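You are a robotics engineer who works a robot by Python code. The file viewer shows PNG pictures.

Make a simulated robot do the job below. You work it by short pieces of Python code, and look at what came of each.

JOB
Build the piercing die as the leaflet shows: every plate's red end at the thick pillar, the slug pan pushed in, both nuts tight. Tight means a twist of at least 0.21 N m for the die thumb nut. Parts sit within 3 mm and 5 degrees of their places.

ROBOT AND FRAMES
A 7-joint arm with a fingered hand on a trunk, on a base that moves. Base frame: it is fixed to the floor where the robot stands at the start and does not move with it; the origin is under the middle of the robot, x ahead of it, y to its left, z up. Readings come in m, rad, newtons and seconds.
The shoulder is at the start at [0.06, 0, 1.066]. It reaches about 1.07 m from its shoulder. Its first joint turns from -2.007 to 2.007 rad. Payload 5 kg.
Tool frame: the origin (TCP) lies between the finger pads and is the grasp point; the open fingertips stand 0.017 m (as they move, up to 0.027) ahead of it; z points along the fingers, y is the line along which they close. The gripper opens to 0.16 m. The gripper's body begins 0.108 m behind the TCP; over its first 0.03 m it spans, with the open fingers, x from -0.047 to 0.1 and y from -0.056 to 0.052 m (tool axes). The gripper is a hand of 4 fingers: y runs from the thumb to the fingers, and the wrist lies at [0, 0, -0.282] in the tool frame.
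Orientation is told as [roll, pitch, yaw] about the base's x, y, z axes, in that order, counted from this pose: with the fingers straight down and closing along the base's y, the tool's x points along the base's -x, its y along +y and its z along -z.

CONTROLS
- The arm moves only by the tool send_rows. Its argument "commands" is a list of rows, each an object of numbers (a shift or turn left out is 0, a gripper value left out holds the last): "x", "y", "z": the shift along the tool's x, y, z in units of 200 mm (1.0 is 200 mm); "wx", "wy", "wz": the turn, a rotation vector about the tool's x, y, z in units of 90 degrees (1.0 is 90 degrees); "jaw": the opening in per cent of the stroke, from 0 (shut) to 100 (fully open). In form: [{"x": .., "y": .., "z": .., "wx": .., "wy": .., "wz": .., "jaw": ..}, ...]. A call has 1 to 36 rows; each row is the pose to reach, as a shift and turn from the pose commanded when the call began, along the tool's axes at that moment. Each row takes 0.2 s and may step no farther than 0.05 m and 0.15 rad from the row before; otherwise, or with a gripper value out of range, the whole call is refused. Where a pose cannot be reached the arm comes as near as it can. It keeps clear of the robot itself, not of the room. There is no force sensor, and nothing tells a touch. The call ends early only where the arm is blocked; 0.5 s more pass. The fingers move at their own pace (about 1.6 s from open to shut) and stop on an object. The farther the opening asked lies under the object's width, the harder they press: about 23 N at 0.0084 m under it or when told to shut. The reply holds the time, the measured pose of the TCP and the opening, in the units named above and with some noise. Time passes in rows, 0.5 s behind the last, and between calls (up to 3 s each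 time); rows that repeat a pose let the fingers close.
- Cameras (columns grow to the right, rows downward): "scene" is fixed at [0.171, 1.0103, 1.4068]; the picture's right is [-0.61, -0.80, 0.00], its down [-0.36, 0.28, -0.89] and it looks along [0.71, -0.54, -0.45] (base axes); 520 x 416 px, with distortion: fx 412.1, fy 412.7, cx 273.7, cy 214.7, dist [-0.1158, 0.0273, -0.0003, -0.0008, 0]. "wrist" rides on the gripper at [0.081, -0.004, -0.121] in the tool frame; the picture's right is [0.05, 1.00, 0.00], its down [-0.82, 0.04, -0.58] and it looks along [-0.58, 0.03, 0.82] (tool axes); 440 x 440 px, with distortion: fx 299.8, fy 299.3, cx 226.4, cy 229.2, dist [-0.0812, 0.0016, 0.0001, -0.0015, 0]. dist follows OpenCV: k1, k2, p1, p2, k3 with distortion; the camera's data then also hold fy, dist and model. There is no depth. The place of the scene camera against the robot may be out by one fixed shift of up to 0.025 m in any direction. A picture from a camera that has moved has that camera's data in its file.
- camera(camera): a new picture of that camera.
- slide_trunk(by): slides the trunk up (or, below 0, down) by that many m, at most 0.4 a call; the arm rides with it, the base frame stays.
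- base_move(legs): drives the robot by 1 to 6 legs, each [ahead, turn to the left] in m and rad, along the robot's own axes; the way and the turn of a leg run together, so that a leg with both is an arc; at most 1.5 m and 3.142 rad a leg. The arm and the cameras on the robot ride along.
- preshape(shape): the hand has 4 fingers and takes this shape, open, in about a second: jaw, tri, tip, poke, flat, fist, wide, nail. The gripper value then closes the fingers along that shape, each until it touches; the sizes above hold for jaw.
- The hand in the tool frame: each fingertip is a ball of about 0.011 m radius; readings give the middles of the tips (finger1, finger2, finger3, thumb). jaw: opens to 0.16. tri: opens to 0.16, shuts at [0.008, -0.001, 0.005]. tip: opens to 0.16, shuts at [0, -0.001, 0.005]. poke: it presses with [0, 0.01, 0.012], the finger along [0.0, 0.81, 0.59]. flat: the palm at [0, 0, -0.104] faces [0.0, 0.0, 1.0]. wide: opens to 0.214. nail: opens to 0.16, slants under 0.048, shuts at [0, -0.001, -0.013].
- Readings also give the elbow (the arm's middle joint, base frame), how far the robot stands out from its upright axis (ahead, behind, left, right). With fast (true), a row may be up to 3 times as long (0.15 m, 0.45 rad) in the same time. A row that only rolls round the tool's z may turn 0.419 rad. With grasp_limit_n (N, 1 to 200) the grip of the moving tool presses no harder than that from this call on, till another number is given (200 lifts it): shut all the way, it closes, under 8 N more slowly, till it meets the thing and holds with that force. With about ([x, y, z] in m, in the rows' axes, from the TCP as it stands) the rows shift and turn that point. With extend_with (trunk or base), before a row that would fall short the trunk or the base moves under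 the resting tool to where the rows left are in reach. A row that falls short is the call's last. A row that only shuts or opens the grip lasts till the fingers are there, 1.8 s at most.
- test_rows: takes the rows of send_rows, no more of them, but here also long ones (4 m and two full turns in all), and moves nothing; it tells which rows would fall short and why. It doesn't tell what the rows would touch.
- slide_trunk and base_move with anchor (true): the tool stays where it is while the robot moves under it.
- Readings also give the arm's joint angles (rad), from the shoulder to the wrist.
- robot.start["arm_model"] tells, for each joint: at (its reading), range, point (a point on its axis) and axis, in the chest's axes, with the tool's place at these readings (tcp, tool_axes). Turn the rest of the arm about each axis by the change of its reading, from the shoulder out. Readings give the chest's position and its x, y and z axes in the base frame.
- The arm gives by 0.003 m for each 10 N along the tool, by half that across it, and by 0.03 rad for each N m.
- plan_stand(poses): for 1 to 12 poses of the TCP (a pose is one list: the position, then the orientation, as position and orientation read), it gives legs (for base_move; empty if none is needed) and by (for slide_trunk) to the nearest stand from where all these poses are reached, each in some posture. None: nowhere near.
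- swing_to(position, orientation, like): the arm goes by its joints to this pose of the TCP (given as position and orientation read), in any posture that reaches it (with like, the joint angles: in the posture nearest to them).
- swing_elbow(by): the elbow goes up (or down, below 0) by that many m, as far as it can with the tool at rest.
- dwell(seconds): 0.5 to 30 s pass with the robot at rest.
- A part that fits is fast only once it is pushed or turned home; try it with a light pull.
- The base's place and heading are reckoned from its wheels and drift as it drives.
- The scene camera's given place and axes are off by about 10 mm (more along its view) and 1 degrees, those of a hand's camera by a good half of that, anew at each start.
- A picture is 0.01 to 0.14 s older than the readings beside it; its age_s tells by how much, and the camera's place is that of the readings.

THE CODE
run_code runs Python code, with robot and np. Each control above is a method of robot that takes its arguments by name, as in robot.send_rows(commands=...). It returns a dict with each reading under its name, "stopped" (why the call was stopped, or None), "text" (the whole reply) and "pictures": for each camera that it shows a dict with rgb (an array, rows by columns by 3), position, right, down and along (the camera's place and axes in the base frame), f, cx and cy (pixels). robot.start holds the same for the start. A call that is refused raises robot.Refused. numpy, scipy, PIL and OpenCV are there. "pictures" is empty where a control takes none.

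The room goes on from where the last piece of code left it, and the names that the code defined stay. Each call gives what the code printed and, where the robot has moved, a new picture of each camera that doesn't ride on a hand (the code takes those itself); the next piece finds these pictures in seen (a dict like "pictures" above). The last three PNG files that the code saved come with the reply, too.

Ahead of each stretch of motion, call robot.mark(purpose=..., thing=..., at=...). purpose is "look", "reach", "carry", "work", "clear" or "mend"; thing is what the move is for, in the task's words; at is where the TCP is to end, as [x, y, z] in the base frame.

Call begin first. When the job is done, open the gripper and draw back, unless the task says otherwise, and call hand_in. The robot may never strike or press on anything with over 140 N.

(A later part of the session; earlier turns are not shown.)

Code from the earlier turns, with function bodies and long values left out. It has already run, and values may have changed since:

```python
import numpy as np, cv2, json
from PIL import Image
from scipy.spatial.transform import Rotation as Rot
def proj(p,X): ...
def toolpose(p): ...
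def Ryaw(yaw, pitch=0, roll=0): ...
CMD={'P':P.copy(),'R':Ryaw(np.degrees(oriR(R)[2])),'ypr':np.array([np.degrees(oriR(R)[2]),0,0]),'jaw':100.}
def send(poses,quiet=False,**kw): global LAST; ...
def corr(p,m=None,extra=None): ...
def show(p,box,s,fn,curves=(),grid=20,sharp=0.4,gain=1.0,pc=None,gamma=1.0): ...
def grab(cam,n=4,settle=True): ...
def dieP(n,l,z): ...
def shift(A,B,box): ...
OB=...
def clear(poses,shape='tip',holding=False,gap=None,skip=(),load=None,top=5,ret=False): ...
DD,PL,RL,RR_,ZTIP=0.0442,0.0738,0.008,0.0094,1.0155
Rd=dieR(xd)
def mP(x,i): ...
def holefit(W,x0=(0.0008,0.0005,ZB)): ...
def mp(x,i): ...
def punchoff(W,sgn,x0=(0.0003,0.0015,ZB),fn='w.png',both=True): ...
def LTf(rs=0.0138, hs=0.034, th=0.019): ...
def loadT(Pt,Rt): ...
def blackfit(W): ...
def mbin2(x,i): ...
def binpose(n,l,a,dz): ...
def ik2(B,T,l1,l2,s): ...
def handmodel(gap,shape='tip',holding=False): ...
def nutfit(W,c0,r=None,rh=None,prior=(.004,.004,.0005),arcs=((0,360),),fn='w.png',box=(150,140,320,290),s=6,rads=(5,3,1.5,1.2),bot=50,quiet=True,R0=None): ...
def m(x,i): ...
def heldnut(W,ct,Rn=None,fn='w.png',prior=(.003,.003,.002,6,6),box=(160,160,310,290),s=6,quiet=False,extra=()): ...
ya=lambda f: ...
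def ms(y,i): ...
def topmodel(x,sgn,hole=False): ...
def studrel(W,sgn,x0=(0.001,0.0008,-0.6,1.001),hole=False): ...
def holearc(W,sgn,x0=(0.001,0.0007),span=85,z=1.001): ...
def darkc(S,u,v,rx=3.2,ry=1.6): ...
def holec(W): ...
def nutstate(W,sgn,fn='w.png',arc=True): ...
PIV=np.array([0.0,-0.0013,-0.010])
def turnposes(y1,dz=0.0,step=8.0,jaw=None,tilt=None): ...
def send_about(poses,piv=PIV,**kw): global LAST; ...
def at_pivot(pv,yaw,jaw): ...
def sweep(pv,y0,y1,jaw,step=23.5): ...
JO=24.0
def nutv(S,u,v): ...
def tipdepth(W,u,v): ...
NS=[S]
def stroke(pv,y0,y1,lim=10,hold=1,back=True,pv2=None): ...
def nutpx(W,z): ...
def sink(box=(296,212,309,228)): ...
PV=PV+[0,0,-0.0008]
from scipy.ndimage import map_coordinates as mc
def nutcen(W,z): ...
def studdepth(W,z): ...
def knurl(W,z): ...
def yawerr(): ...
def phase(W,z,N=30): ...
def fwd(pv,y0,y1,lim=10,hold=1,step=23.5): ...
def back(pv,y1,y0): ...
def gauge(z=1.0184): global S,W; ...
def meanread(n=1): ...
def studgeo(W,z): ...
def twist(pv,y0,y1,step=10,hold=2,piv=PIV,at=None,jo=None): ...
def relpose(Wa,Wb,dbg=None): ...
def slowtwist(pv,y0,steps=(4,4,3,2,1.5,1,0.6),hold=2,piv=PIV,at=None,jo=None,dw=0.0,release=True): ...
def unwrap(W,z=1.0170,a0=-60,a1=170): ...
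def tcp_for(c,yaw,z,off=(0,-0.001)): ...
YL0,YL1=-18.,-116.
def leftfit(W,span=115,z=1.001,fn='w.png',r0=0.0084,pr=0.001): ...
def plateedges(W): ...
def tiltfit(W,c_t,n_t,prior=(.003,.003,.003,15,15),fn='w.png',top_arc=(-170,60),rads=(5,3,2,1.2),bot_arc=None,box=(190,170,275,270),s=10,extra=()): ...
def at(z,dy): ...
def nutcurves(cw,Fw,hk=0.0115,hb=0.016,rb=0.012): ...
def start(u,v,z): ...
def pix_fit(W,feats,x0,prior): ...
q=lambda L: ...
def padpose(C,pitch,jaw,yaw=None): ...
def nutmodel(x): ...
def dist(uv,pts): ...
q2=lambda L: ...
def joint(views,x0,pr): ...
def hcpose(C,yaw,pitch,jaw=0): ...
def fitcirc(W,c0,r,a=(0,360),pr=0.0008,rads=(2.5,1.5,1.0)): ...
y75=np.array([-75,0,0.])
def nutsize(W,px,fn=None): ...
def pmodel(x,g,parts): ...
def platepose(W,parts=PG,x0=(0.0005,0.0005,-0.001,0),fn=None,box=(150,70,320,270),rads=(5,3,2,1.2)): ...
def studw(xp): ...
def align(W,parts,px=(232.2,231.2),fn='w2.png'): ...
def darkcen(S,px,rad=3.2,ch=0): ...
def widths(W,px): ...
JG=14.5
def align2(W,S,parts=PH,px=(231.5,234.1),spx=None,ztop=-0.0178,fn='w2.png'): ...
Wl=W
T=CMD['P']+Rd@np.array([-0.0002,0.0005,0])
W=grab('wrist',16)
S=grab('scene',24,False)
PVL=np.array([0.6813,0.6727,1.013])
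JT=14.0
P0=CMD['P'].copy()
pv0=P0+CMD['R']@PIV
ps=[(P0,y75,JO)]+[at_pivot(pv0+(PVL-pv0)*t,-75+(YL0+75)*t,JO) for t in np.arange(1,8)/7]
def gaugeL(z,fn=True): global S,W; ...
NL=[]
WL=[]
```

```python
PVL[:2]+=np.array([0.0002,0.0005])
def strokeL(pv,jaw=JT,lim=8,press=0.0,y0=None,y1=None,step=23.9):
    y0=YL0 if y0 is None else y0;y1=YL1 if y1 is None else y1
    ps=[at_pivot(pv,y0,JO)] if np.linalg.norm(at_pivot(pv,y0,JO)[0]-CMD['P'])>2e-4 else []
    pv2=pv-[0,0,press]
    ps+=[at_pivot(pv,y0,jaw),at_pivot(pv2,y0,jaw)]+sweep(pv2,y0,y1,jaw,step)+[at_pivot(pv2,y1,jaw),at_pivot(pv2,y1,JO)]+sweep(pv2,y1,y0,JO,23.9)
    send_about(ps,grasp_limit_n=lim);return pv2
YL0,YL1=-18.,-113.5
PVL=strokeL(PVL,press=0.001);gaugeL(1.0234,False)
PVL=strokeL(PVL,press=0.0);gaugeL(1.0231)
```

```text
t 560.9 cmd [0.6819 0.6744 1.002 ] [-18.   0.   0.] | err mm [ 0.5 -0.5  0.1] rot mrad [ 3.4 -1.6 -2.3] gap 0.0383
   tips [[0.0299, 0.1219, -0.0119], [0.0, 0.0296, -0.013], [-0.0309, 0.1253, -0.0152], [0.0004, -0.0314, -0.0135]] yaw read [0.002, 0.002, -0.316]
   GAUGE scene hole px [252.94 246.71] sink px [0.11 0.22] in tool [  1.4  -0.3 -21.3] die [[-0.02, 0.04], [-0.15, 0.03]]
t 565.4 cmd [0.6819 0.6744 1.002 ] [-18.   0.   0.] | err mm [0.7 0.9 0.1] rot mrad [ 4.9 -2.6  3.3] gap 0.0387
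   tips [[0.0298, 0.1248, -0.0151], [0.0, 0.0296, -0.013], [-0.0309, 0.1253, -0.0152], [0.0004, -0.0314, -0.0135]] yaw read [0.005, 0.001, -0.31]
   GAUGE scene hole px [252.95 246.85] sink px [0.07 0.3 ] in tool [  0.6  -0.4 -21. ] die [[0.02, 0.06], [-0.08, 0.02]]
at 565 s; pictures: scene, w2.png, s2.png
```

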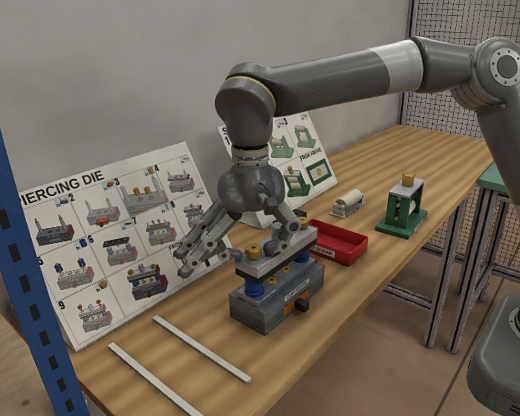

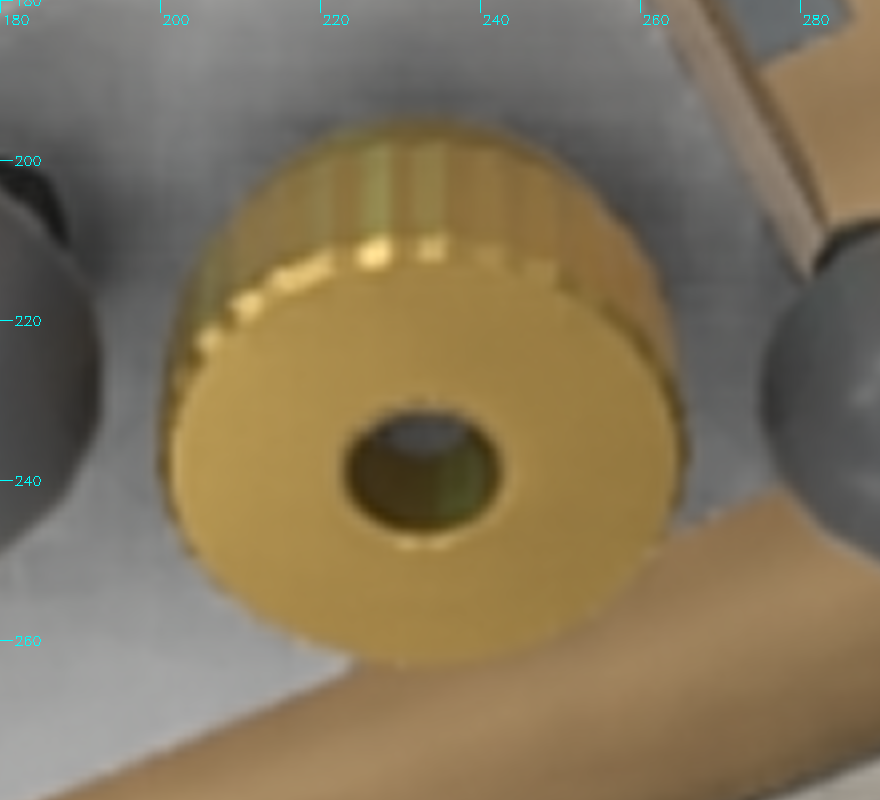

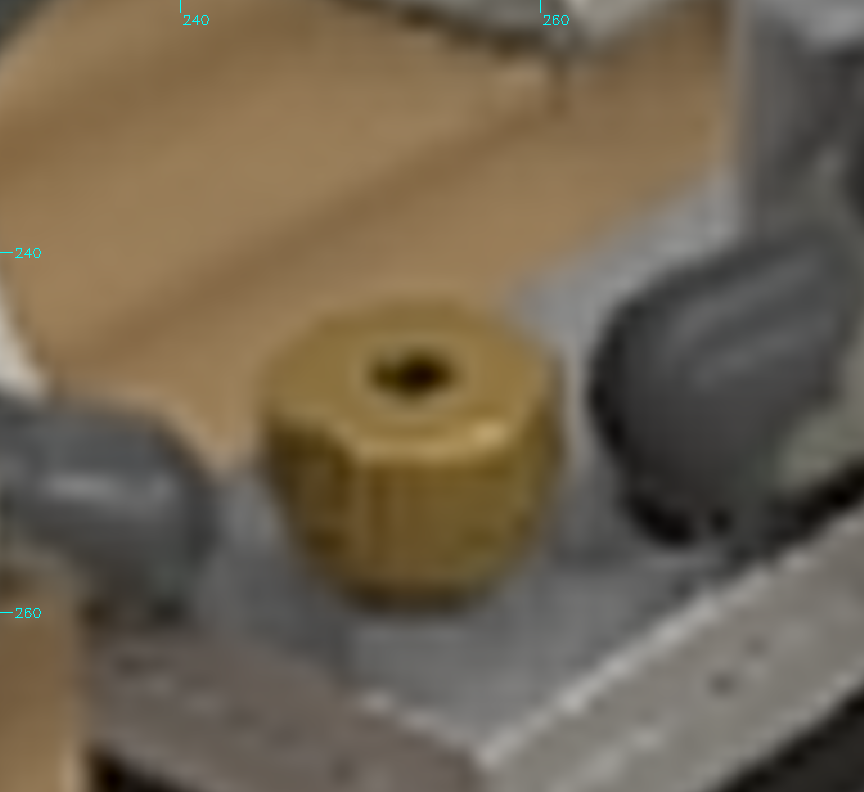

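```python
for k in range(5):
    PVL=strokeL(PVL);gaugeL(1.0228-0.00033*k,k==4)
```

```text
t 569.8 cmd [0.6819 0.6744 1.002 ] [-18.   0.   0.] | err mm [0.7 1.  0. ] rot mrad [ 2.9 -3.4  6.5] gap 0.0374
   tips [[0.0304, 0.1249, -0.015], [-0.0003, 0.0286, -0.0118], [-0.0309, 0.1253, -0.0152], [0.0004, -0.0314, -0.0135]] yaw read [0.002, 0.0, -0.308]
   GAUGE scene hole px [252.9  247.13] sink px [0.1  0.45] in tool [  0.6  -0.8 -20.8] die [[0.02, 0.05], [-0.1, 0.02]]
t 574.6 cmd [0.6819 0.6744 1.002 ] [-18.   0.   0.] | err mm [ 1.1  0.1 -0.6] rot mrad [-4.   1.4  3.7] gap 0.0378
   tips [[0.0304, 0.1237, -0.0151], [-0.0003, 0.0286, -0.0118], [-0.0309, 0.1253, -0.0152], [0.0004, -0.0314, -0.0135]] yaw read [-0.003, 0.001, -0.312]
   GAUGE scene hole px [252.79 247.24] sink px [-0.01  0.56] in tool [  1.8  -1.4 -21.1] die [[-0.03, 0.06], [-0.07, -0.01]]
t 579.0 cmd [0.6819 0.6744 1.002 ] [-18.   0.   0.] | err mm [-0.2 -1.  -0.7] rot mrad [3.1 1.2 8.5] gap 0.0376
   tips [[0.0297, 0.1254, -0.0145], [-0.0003, 0.0286, -0.0118], [-0.03, 0.1219, -0.0118], [0.0001, -0.0335, -0.0142]] yaw read [0.003, 0.003, -0.306]
   GAUGE scene hole px [252.9  247.39] sink px [-0.04  0.72] in tool [  0.5  -0.4 -20.8] die [[0.01, 0.03], [-0.11, -0.01]]
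t 583.5 cmd [0.6819 0.6744 1.002 ] [-18.   0.   0.] | err mm [-0.2 -2.  -0.7] rot mrad [ 1.  -2.8  5.9] gap 0.0377
   tips [[0.0297, 0.1254, -0.0145], [-0.0002, 0.0298, -0.011], [-0.0298, 0.1238, -0.0147], [0.0, -0.0315, -0.0137]] yaw read [0.002, 0.001, -0.306]
   GAUGE scene hole px [252.84 247.47] sink px [-0.08  0.8 ] in tool [  1.2   0.1 -20.5] die [[0.05, 0.02], [-0.08, 0.01]]
t 588.0 cmd [0.6819 0.6744 1.002 ] [-18.   0.   0.] | err mm [ 0.   0.6 -0.6] rot mrad [ 1.1 -1.8  2.6] gap 0.0378
   tips [[0.0303, 0.1187, -0.0105], [-0.0002, 0.0298, -0.011], [-0.0295, 0.1248, -0.0155], [0.0, -0.0315, -0.0137]] yaw read [0.001, -0.002, -0.313]
   GAUGE scene hole px [252.87 247.66] sink px [0.05 1.03] in tool [  0.9  -0.7 -20.1] die [[-0.02, 0.04], [-0.11, 0.06]]
at 588 s; pictures: scene, w2.png, s2.png
```

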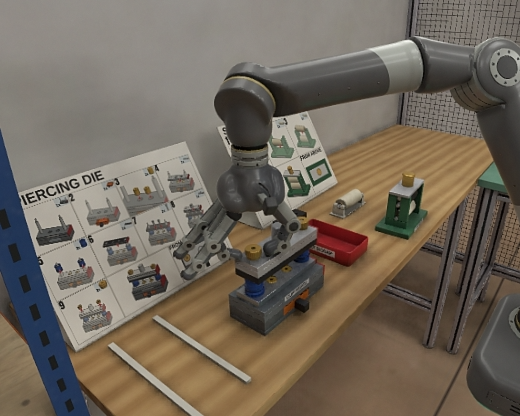

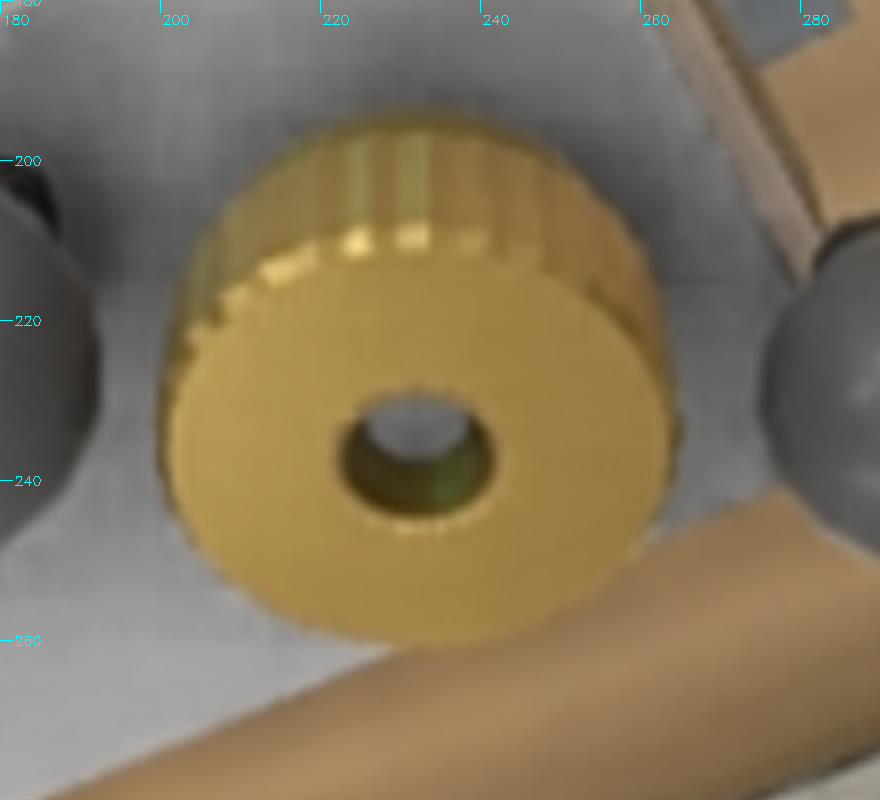

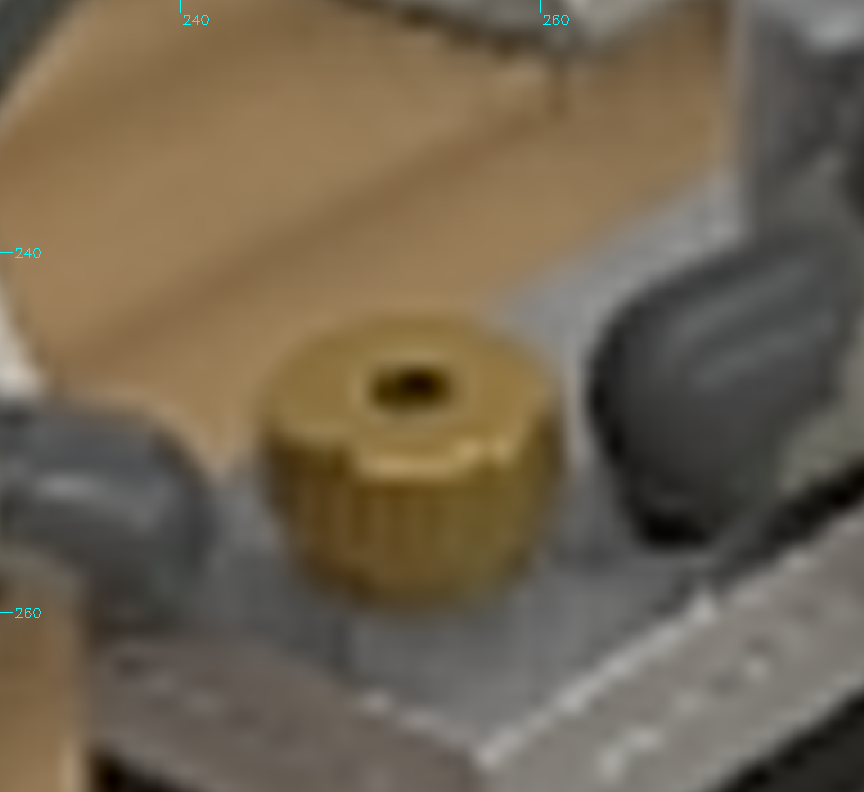

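```python
for k in range(6):
    PVL=strokeL(PVL,press=0.0005 if k in(0,2) else 0);z=1.0211-0.00033*k;gaugeL(z,k==5);print('   wall px',studdepth(W,z),'phase',phase(W,z))
```

```text
t 592.4 cmd [0.6819 0.6744 1.0015] [-18.   0.   0.] | err mm [ 0.9  0.5 -0.4] rot mrad [ 3.  -1.8  3.6] gap 0.0386
   tips [[0.0299, 0.1228, -0.0132], [-0.0002, 0.0298, -0.0121], [-0.0295, 0.1248, -0.0155], [0.0, -0.0315, -0.0137]] yaw read [0.003, 0.0, -0.311]
   GAUGE scene hole px [252.9  247.78] sink px [0.08 1.19] in tool [  1.2  -0.9 -20. ] die [[0.02, 0.01], [-0.1, -0.05]]
   wall px 7.2 phase (2.5, 214)
t 597.0 cmd [0.6819 0.6744 1.0015] [-18.   0.   0.] | err mm [-0.9 -1.6  0.6] rot mrad [-1.3 -1.9  2.1] gap 0.0381
   tips [[0.0292, 0.1208, -0.011], [-0.0002, 0.0298, -0.0121], [-0.0295, 0.1248, -0.0155], [0.0, -0.0315, -0.0137]] yaw read [-0.001, 0.0, -0.311]
   GAUGE scene hole px [252.87 247.98] sink px [-0.05  1.3 ] in tool [  0.3   0.1 -18.7] die [[0.02, 0.08], [-0.11, 0.03]]
   wall px 6.55 phase (6.0, 206)
t 601.5 cmd [0.6819 0.6744 1.001 ] [-18.   0.   0.] | err mm [-0.1 -0.9 -1.1] rot mrad [ 2.6 -1.1  3.8] gap 0.0379
   tips [[0.0306, 0.1255, -0.0149], [0.0002, 0.029, -0.0129], [-0.0303, 0.121, -0.0117], [0.0, -0.0315, -0.0137]] yaw read [0.003, 0.0, -0.311]
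   GAUGE scene hole px [252.81 248.07] sink px [-0.01  1.42] in tool [  1.5  -0.1 -20.5] die [[0.01, 0.05], [-0.15, -0.02]]
   wall px 6.15 phase (0.7, 198)
t 606.0 cmd [0.6819 0.6744 1.001 ] [-18.   0.   0.] | err mm [-1.8 -1.3  0.2] rot mrad [-1.6  3.1  5.4] gap 0.0387
   tips [[0.0301, 0.1233, -0.0137], [0.0005, 0.0304, -0.0115], [-0.0302, 0.1187, -0.0091], [0.0, -0.0315, -0.0137]] yaw read [-0.002, 0.002, -0.308]
   GAUGE scene hole px [252.96 248.17] sink px [0.01 1.57] in tool [  0.6   0.6 -18.9] die [[0.02, 0.08], [-0.12, -0.02]]
   wall px 5.7 phase (10.2, 177)
t 610.8 cmd [0.6819 0.6744 1.001 ] [-18.   0.   0.] | err mm [ 0.7 -0.1  0.5] rot mrad [ 1.7 -2.   0.4] gap 0.0377
   tips [[0.0301, 0.1245, -0.0149], [0.0006, 0.0289, -0.0121], [-0.0306, 0.1247, -0.0157], [0.0, -0.0315, -0.0137]] yaw read [0.001, 0.0, -0.313]
   GAUGE scene hole px [252.88 248.28] sink px [-0.05  1.68] in tool [ -0.2  -0.1 -18.3] die [[0.01, 0.06], [-0.12, -0.02]]
   wall px 5.55 phase (4.3, 236)
t 614.9 cmd [0.6819 0.6744 1.001 ] [-18.   0.   0.] | err mm [ 0.1 -1.1 -0.8] rot mrad [ 2.  -0.6 -3.9] gap 0.0383
   tips [[0.0308, 0.1202, -0.0114], [0.0006, 0.0289, -0.0121], [-0.0303, 0.1216, -0.0125], [0.0, -0.0315, -0.0137]] yaw read [0.004, 0.001, -0.314]
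   GAUGE scene hole px [252.96 248.38] sink px [-0.1   1.81] in tool [  1.2  -0.4 -19.2] die [[0.01, 0.04], [-0.13, -0.03]]
   wall px 4.95 phase (1.5, 232)
at 615 s; pictures: scene, w2.png, s2.png
```

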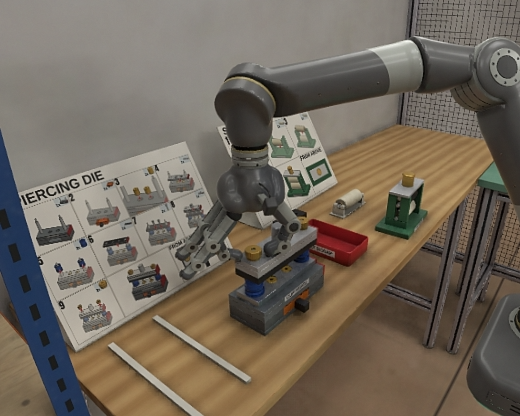

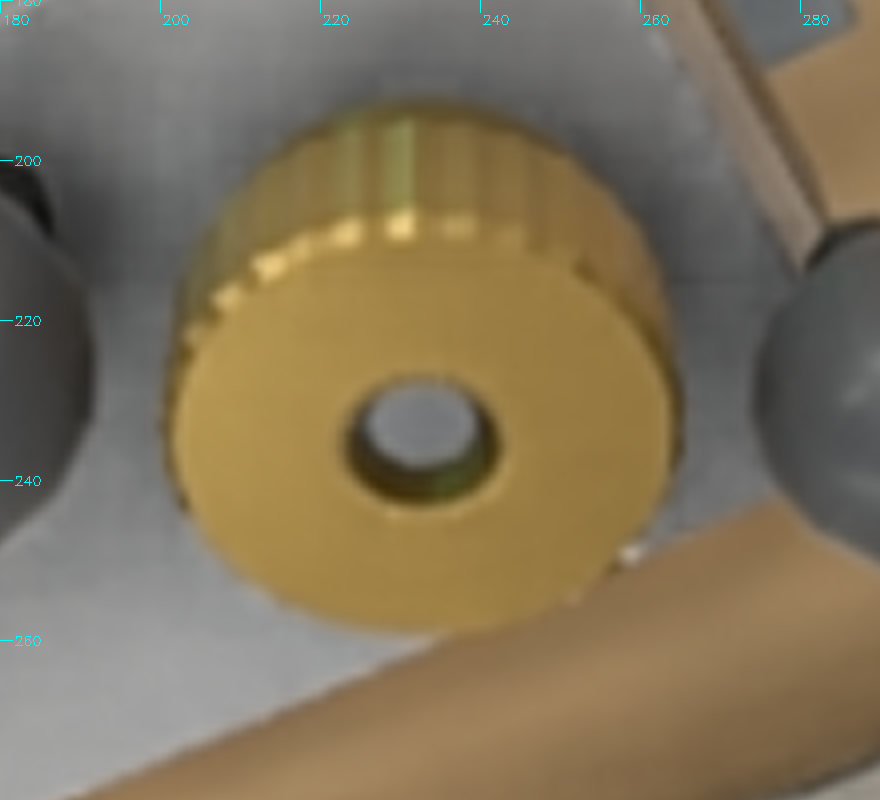

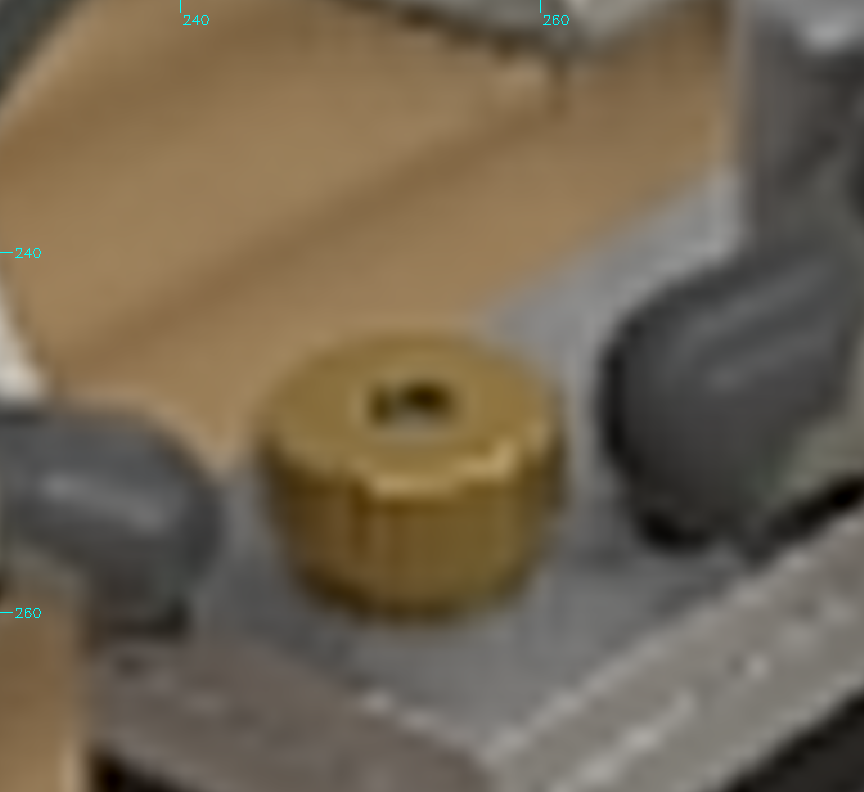

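```python
for k in range(2):
    PVL=strokeL(PVL,press=0.0005 if k==0 else 0,lim=10);z=1.0192-0.0003*k;gaugeL(z,k==1);print('   wall px',studdepth(W,z),'phase',phase(W,z),'depth',studgeo(W,z))
```

```text
t 619.5 cmd [0.6819 0.6744 1.0005] [-18.   0.   0.] | err mm [-0.4 -0.6 -1. ] rot mrad [ 1.8 -4.4  0. ] gap 0.038
   tips [[0.03, 0.1239, -0.0152], [0.0006, 0.0289, -0.0121], [-0.0302, 0.1236, -0.0148], [0.0, -0.0315, -0.0137]] yaw read [0.003, -0.005, -0.311]
   GAUGE scene hole px [252.97 248.45] sink px [-0.06  1.89] in tool [  1.8  -0.5 -19.7] die [[0.03, 0.02], [-0.11, 0.0]]
   wall px 4.5 phase (3.7, 218) depth (np.float64(1.65), array([ 0.01, -2.21]), 131.2)
t 624.2 cmd [0.6819 0.6744 1.0005] [-18.   0.   0.] | err mm [ 0.7 -1.1 -0.7] rot mrad [ 1.9  1.3 -1.2] gap 0.0385
   tips [[0.0305, 0.1221, -0.0117], [0.0006, 0.0289, -0.0121], [-0.0296, 0.1248, -0.0151], [0.0, -0.0315, -0.0137]] yaw read [0.002, 0.003, -0.314]
   GAUGE scene hole px [252.94 248.63] sink px [0.03 2.05] in tool [  2.5  -0.7 -19.1] die [[0.02, 0.06], [-0.13, 0.03]]
   wall px 4.15 phase (0.6, 238) depth (np.float64(1.4), array([-0.19, -1.84]), 134.4)
at 624 s; pictures: scene, w2.png, s2.png
```

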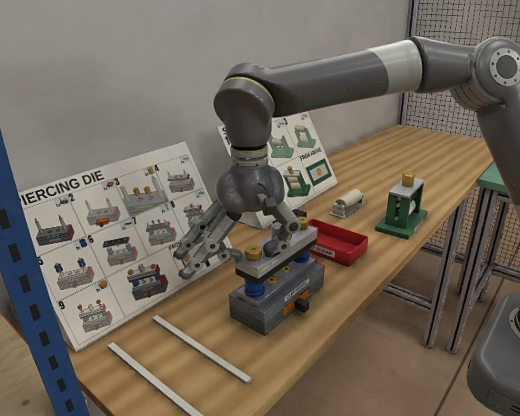

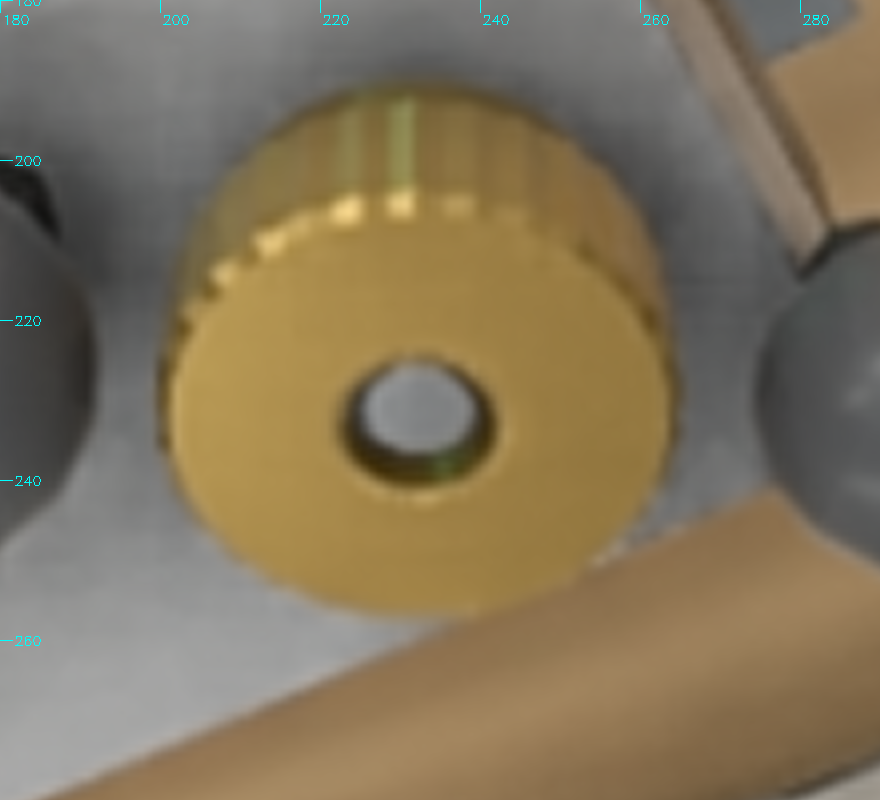

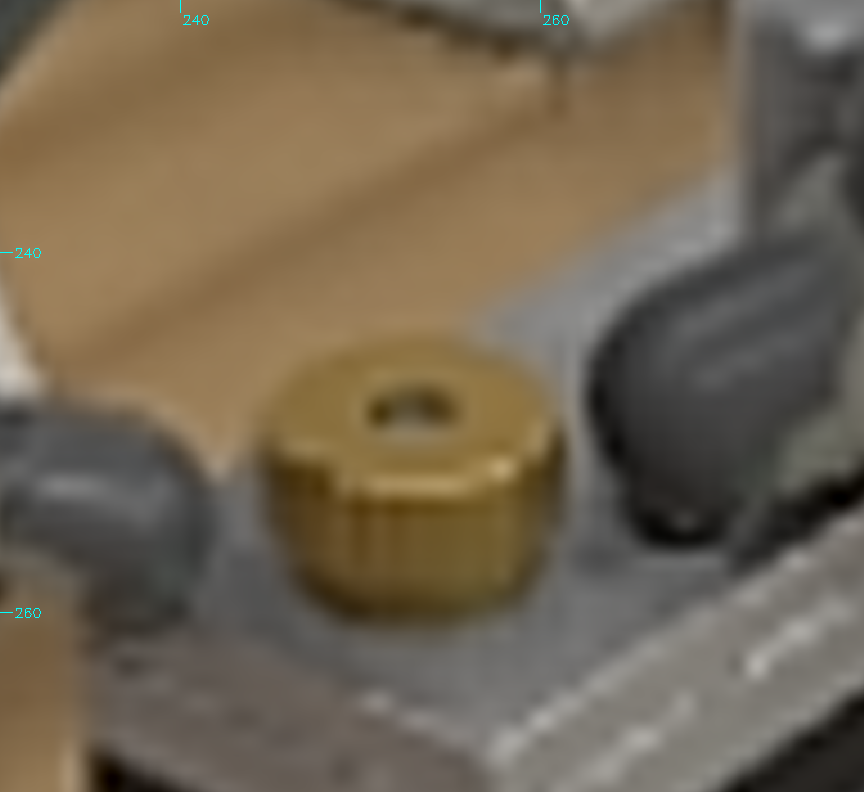

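```python
fwd(PVL,YL0,YL1,lim=200,hold=1,step=16)
Wh=grab('wrist',8,False);show(Wh,(170,170,300,280),7,'w.png',gamma=0.85)
back(PVL,YL1,YL0);z=1.0188;gaugeL(z);print('   wall px',studdepth(W,z),'phase',phase(W,z),'depth',studgeo(W,z))
```

```text
t 627.1 cmd [0.6827 0.6727 1.0005] [-113.5    0.     0. ] | err mm [-0.4 -0.7  2.5] rot mrad [ 1.3 -0.7 -9.5] gap 0.018
   tips [[0.0303, 0.1017, 0.0014], [-0.0005, 0.0177, -0.0133], [-0.0301, 0.0941, 0.0033], [0.0003, -0.0226, -0.0148]] yaw read [0.002, 0.002, -1.989]
   END yaw lag (np.float64(-9.5), np.float64(-8.1))
t 629.7 cmd [0.6819 0.6744 1.0005] [-18.   0.   0.] | err mm [-0.2 -0.4 -0.5] rot mrad [3.4 0.3 4.7] gap 0.0386
   tips [[0.0301, 0.1255, -0.0149], [-0.0002, 0.0293, -0.012], [-0.0299, 0.1237, -0.015], [0.0001, -0.0314, -0.0143]] yaw read [0.004, 0.001, -0.309]
   GAUGE scene hole px [252.93 248.67] sink px [0.18 2.19] in tool [  1.1  -1.3 -18.8] die [[0.02, 0.03], [-0.09, -0.0]]
   wall px 3.55 phase (7.0, 191) depth (np.float64(0.95), array([-0.12, -1.25]), 124.0)
at 630 s; pictures: scene, w.png, w2.png, s2.png
```

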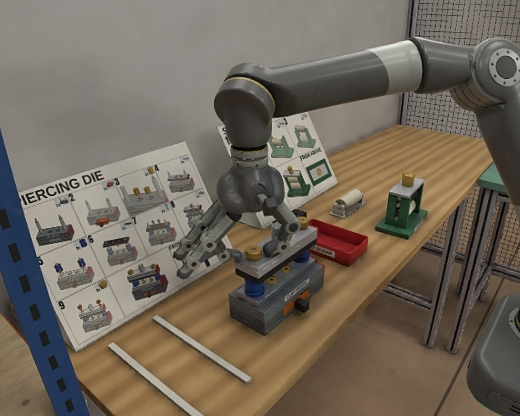

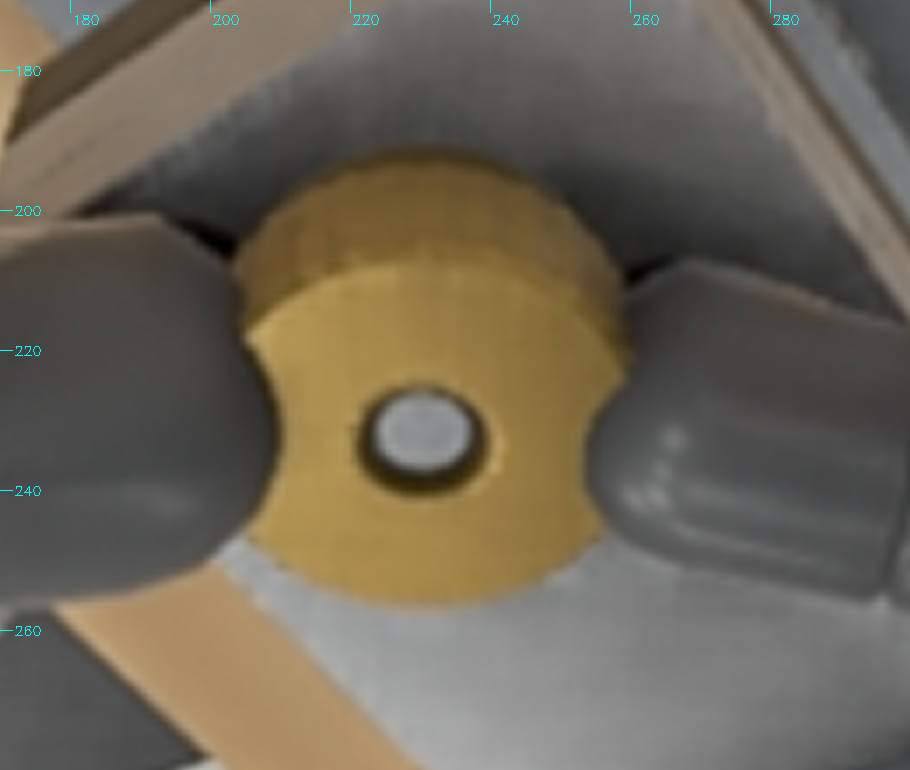

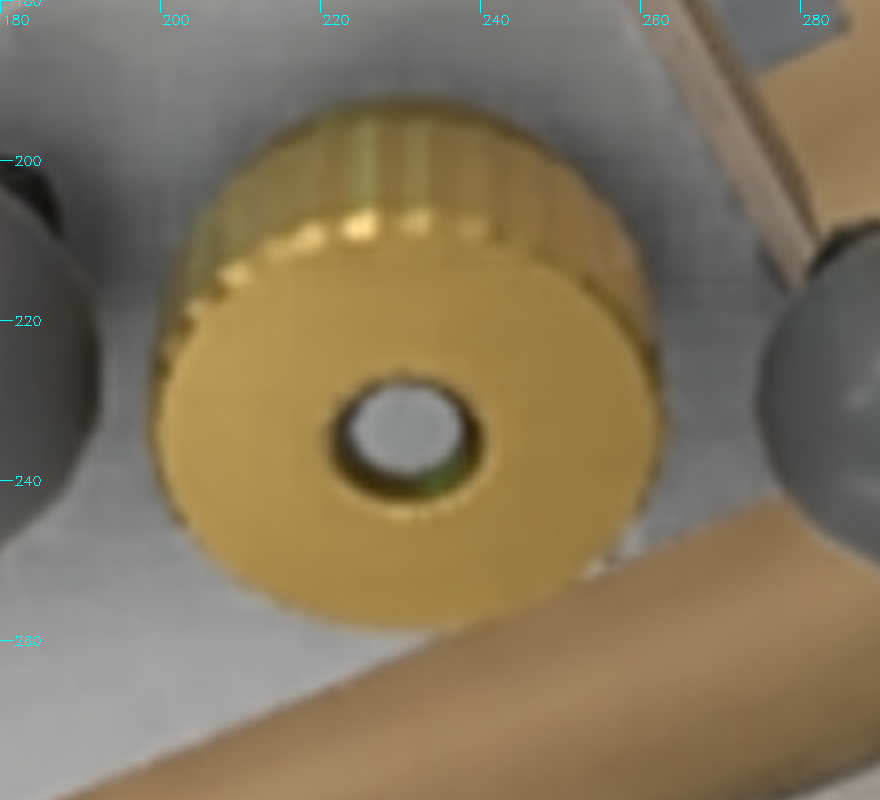

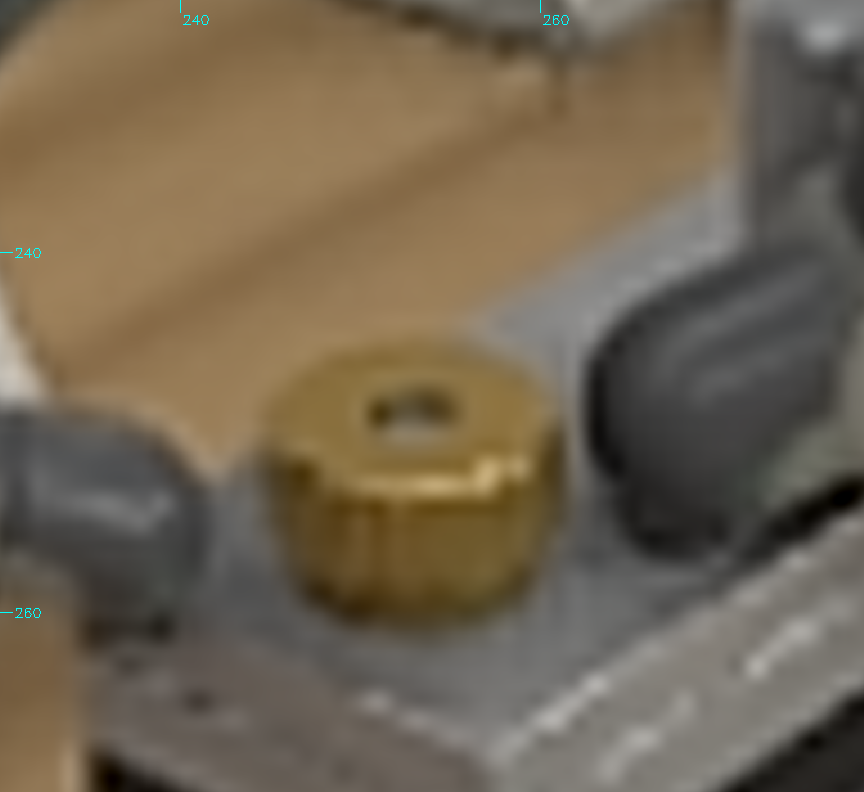

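```python
def depthmap(W):
    pc=corr(W);ys,xs=np.mgrid[0:440,0:440]
    K=np.array([[pc['f'],0,pc['cx']],[0,pc.get('fy',pc['f']),pc['cy']],[0,0,1]]);n=cv2.undistortPoints(np.c_[xs.ravel(),ys.ravel()].astype(np.float64)[:,None],K,np.array(pc['dist']))[:,0]
    Dw=n[:,:1]*pc['right']+n[:,1:]*pc['down']+pc['along'];o=(pc['position']-dieP(0,0,0))@Rd;Dd=Dw@Rd
    t=np.where(Dd[:,2]<-1e-3,-o[2]/np.minimum(Dd[:,2],-1e-3),3.0);lab=np.zeros(len(t),int)
    for k,(nm,b) in enumerate(OB.items()):
        if b[0]!='b' or nm in('base1','base2','leaf1back','leaf2back'): continue
        oo=(o-b[1])@b[3];dd=Dd@b[3]
        with np.errstate(divide='ignore',invalid='ignore'): t1=(-b[2]-oo)/dd;t2=(b[2]-oo)/dd
        tn=np.minimum(t1,t2).max(1);tf=np.maximum(t1,t2).min(1);h=(tn<tf)&(tn>0)&(tn<t);t[h]=tn[h];lab[h]=k+1
    return pc['position']+Dw*t[:,None],t.reshape(440,440),lab.reshape(440,440)
HM=np.ones((440,440),bool);HM[:6]=0;HM[:,:6]=0;HM[:,-6:]=0;HM[392:]=0
ys,xs=np.mgrid[0:440,0:440]
HM&=~((ys>175)&(ys<285));HM&=~((ys>=285)&((xs<150)|(xs>335)));HM&=~((ys>120)&(xs>400));HM&=~(np.hypot(xs-231,ys-228)<62)
def dense(Wa,Wb,dbg=None):
    pa=corr(Wa);X,t,lab=depthmap(Wa)
    hp=lambda W:(lambda g:cv2.GaussianBlur(g,(0,0),0.9)-cv2.GaussianBlur(g,(0,0),5))(np.log(W['rgb'].mean(2).astype(np.float32)+12))
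    A,B=hp(Wa),hp(Wb);lt=np.log(t).astype(np.float32);edge=(cv2.dilate(lt,np.ones((13,13)))-cv2.erode(lt,np.ones((13,13))))>0.12
    top=list(OB).index('top')+1;sh=proj(pa,np.array([dieP(0,0,1.018),dieP(0,-PL,1.01)]))
    m=HM&~edge&(np.hypot(xs-sh[0,0],ys-sh[0,1])>75)&(np.hypot(xs-sh[1,0],ys-sh[1,1])>35)&(lab!=top)&(lab>0)
    X=X[m.ravel()];a=A[m];uv0=proj(pa,X);px=np.c_[xs[m],ys[m]];P0,R0=toolpose(Wa);gy,gx=np.gradient(B)
    def flow(x): return proj(pa,(X-P0-x[3:]*1e-3)@Rot.from_rotvec(x[:3]*1e-3).as_matrix()+P0)-uv0
    Jf=np.stack([flow(np.eye(6)[k]) for k in range(6)],2);x=np.zeros(6)
    for it in range(25):
        q=px+flow(x);s=lambda I:mc(I,[q[:,1],q[:,0]],order=1);r=s(B)-a;J=s(gx)[:,None]*Jf[:,0]+s(gy)[:,None]*Jf[:,1]
        sg=1.5*np.median(abs(r))+0.08*np.hypot(s(gx),s(gy));w=1/(sg**2+r**2/4)
        H=(J*w[:,None]).T@J+np.eye(6)*0.05;x=x-np.linalg.solve(H,(J*w[:,None]).T@r)
    if dbg:
        im=np.clip(Wa['rgb'],0,255).copy();im[~m]*=0.4;R_=np.full((440,440),128.);R_[m]=128+r*2500
        Image.fromarray(np.hstack([im,np.dstack([np.clip(R_,0,255)]*3)]).astype(np.uint8)).save(dbg)
    return np.round(x,2),np.round(np.sqrt(np.diag(np.linalg.inv(H)))*4,2)
for i in(-1,-2,-3,-4):
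    Pa,Ra=toolpose(WL[i-1]);Pb,Rb=toolpose(WL[i]);print(dense(WL[i-1],WL[i],'w.png'),'readings',np.round(Rot.from_matrix(Rb@Ra.T).as_rotvec()*1000,2),np.round((Pb-Pa)*1000,2))
```

```text
(array([ 1.72, -2.02,  2.89, -1.14,  0.98,  0.1 ]), array([0.19, 0.13, 0.09, 0.02, 0.03, 0.03])) readings [ 1.48 -1.07  5.97] [-0.85  0.75  0.25]
(array([-0.72,  6.02, -2.06,  0.93, -0.06, -0.06]), array([0.17, 0.12, 0.08, 0.02, 0.03, 0.03])) readings [ 0.08  5.7  -1.27] [ 1.08 -0.49  0.25]
(array([-1.74, -3.82,  3.89,  0.2 ,  0.  , -0.3 ]), array([0.18, 0.13, 0.09, 0.02, 0.03, 0.03])) readings [-0.13 -3.83  3.87] [-0.46  0.49 -0.7 ]
(array([ 2.94, -0.02, -3.88,  0.34,  0.15,  0.26]), array([0.18, 0.12, 0.09, 0.02, 0.03, 0.03])) readings [ 0.24  1.42 -4.28] [-0.66 -1.01 -1.32]
at 630 s; pictures: w.png
```

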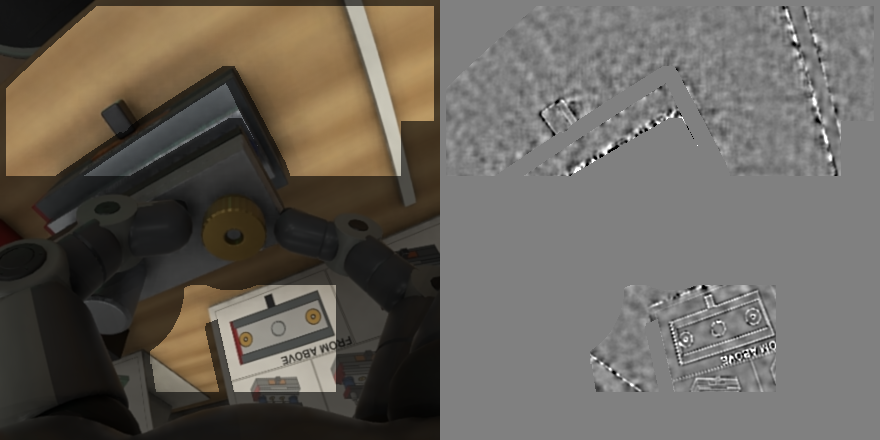

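```python
def twist2(pv,y0,y1,step=10,dw=0,press=0.0,at=None,piv=PIV,jo=None,pre=()):
    at=at or at_pivot;jo=JO if jo is None else jo;n=int(np.ceil(abs(y1-y0)/step-1e-9));pv2=pv-[0,0,press]
    ps=list(pre)+[at(pv,y0,0),at(pv,y0,0),at(pv2,y0,0)]+[at(pv2,y0+(y1-y0)*i/n,0) for i in range(1,n+1)]
    send_about(ps,piv=piv,grasp_limit_n=200);Wh=grab('wrist',16,False);Wd=None
    if dw:
        robot.dwell(seconds=dw);Wd=grab('wrist',16,False);print('   change in the pause',dense(Wh,Wd)[0])
    send_about([at(pv2,y1,jo)],piv=piv);Wo=grab('wrist',16,False)
    x,sd=dense(Wh,Wo,'s.png');print('   held -> open',x,sd,'=> N m',round(-x[2]/30,3))
    a=show(Wh,(170,175,300,275),7,None,gamma=0.85);b=show(Wo,(170,175,300,275),7,None,gamma=0.85);Image.fromarray(np.vstack([a,b])).save('w.png')
    return Wh,Wd,Wo
T1=twist2(PVL,YL0,-58,dw=0.5);print('depth',studgeo(T1[2],1.0187))
```

```text
t 632.5 cmd [0.6826 0.6739 1.0005] [-58.   0.   0.] | err mm [ 0.7 -1.4 -0.3] rot mrad [-2.7 -1.7  1.5] gap 0.0217
   tips [[0.0298, 0.096, 0.0041], [0.0003, 0.0204, -0.0119], [-0.0304, 0.0943, 0.0042], [-0.0006, -0.0264, -0.0136]] yaw read [-0.001, -0.003, -1.008]
   change in the pause [ 0.57 -0.92  2.29 -0.07 -0.02 -0.09]
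t 634.6 cmd [0.6826 0.6739 1.0005] [-58.   0.   0.] | err mm [ 1.4 -0.2 -0.6] rot mrad [-4.7 -2.  -0.1] gap 0.0386
   tips [[0.0298, 0.1249, -0.0154], [-0.0004, 0.0302, -0.0116], [-0.0298, 0.1234, -0.0129], [0.0006, -0.0321, -0.0139]] yaw read [-0.002, -0.004, -1.012]
   held -> open [ 0.35  0.65 -2.69 -0.3   0.04  0.24] [0.14 0.16 0.08 0.03 0.02 0.02] => N m 0.09
depth (np.float64(1.05), array([ 0.22, -1.37]), 120.6)
at 635 s; pictures: scene, s.png, w.png
```

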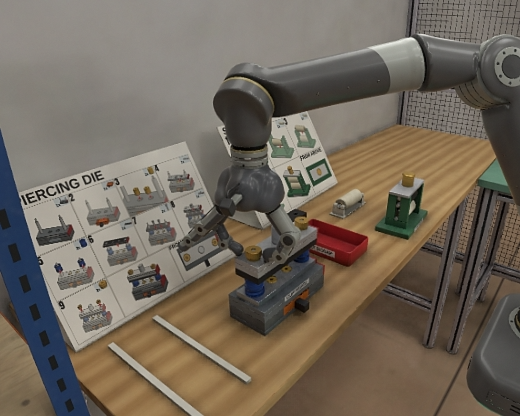

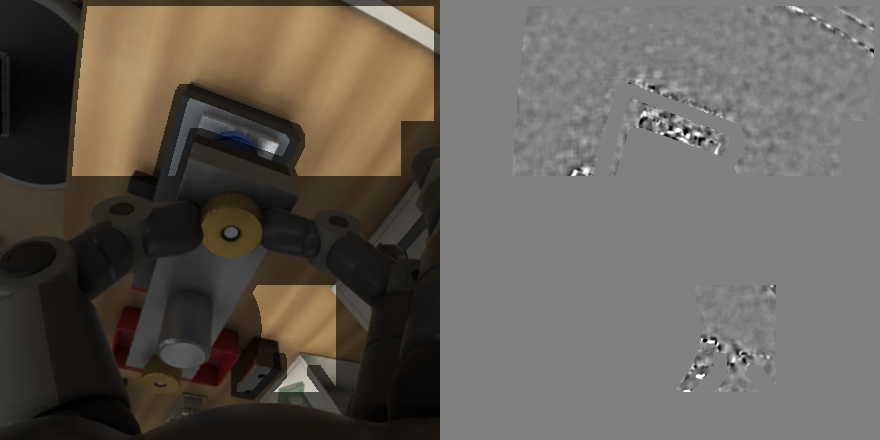

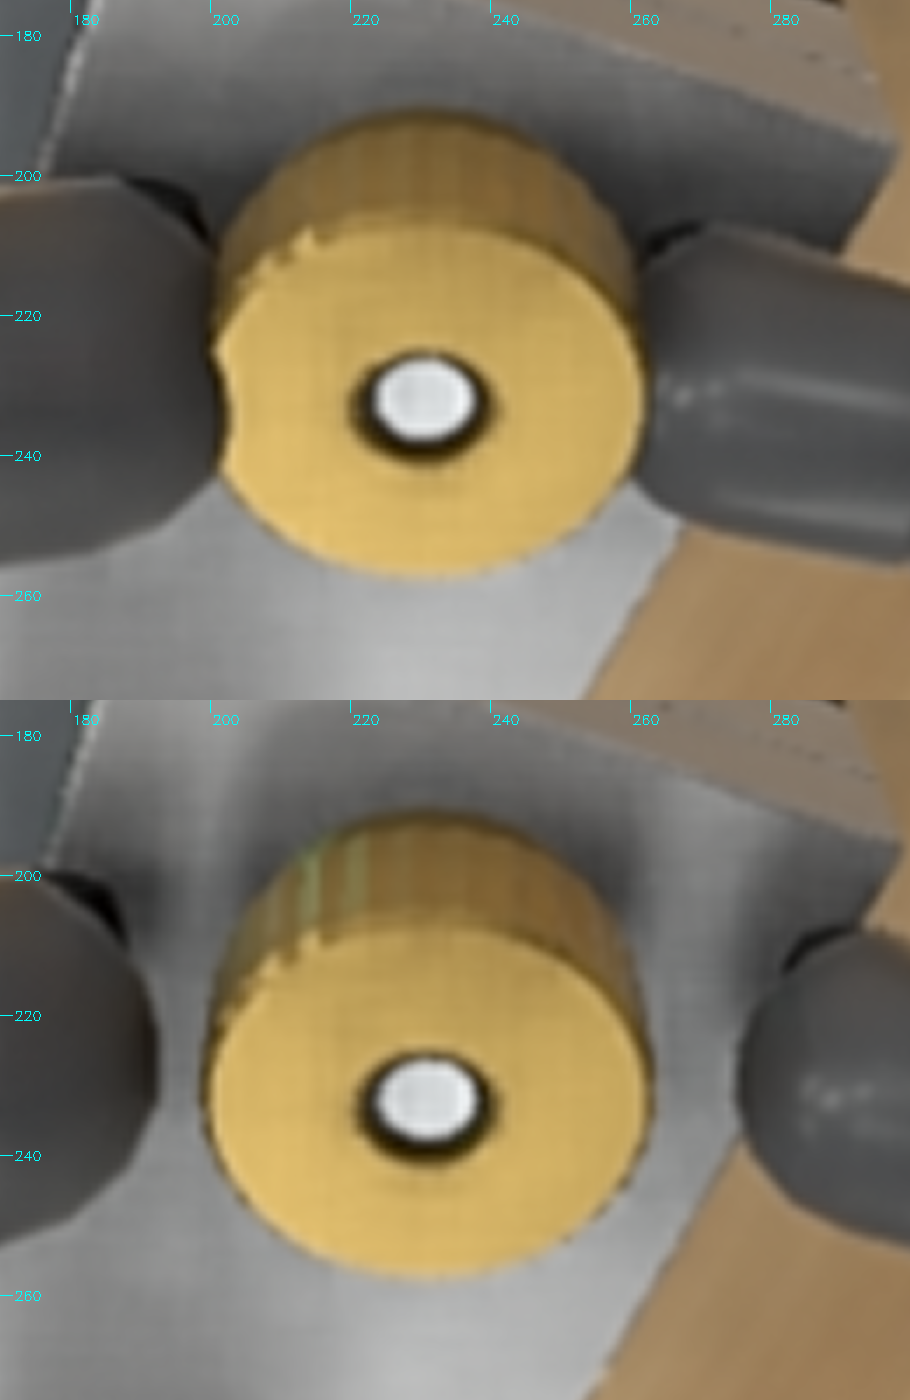

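```python
OB['nut2']=('c',np.array([0.0005,0.0748,1.010]),0.015,0.009);OB['nut1']=('c',np.array([0,-PL,1.010]),0.015,0.009)
PIVT=np.array([0.011,-0.001,0.004])
def at_tri(pv,yaw,jaw):
    y=np.array([yaw,0.0,0.0]);return (pv-Ryaw(*y)@PIVT,y,float(jaw))
PVT=np.r_[PVL[:2],1.0165];PVR=np.r_[PV[:2],1.0165]
for nm,pv,sk in(('left',PVT,'nut2'),('right',PVR,'nut1')):
    for y in(-50,-60,-70,-80,-90,-100):
        print(nm,y,[(n,round(v[0]*1000),v[1]) for n,v in clear([at_tri(pv,y,26)],'tri',holding=True,skip=(sk,'pilL','pilR','punchL','punchR','black','spring1','spring2'),ret=True,top=2)])
up=at_tri(PVT+[0,0,0.030],-62,100)
for sh,g in(('tri',0.16),('tri',0.08),('tri',0.04)):clear([up],sh,gap=g,holding=True,skip=('pilL','pilR','punchL','punchR','black','spring1','spring2'),top=3)
print(up)
```

```text
left -50 [('top', 3, 'thumb'), ('shank', 29, 'thumb')]
left -60 [('top', 3, 'thumb'), ('shank', 34, 'thumb')]
left -70 [('top', 3, 'thumb'), ('shank', 40, 'thumb')]
left -80 [('top', 4, 'f2'), ('shank', 43, 'f2')]
left -90 [('top', 3, 'f2'), ('shank', 37, 'f2')]
left -100 [('top', 3, 'f2'), ('shank', 31, 'f2')]
right -50 [('top', 3, 'f1'), ('shank', 22, 'f1')]
right -60 [('top', 3, 'f1'), ('shank', 28, 'f1')]
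right -70 [('top', 3, 'f1'), ('shank', 34, 'f1')]
right -80 [('top', 4, 'f2'), ('shank', 41, 'f1')]
right -90 [('top', 3, 'f2'), ('shank', 48, 'f1')]
right -100 [('top', 3, 'f2'), ('shank', 50, 'thumb')]
clear: [('top', 62, 'thumb', 0), ('shank', 69, 'thumb', 0), ('nut2', 69, 'thumb', 0)] rows 1
clear: [('nut2', 34, 'thumb', 0), ('top', 37, 'thumb', 0), ('shank', 44, 'thumb', 0)] rows 1
clear: [('nut2', 20, 'thumb', 0), ('top', 33, 'thumb', 0), ('shank', 37, 'thumb', 0)] rows 1
(array([0.6875, 0.664 , 1.0505]), array([-62.,   0.,   0.]), 100.0)
at 635 s; pictures: none, as the robot has not moved
```

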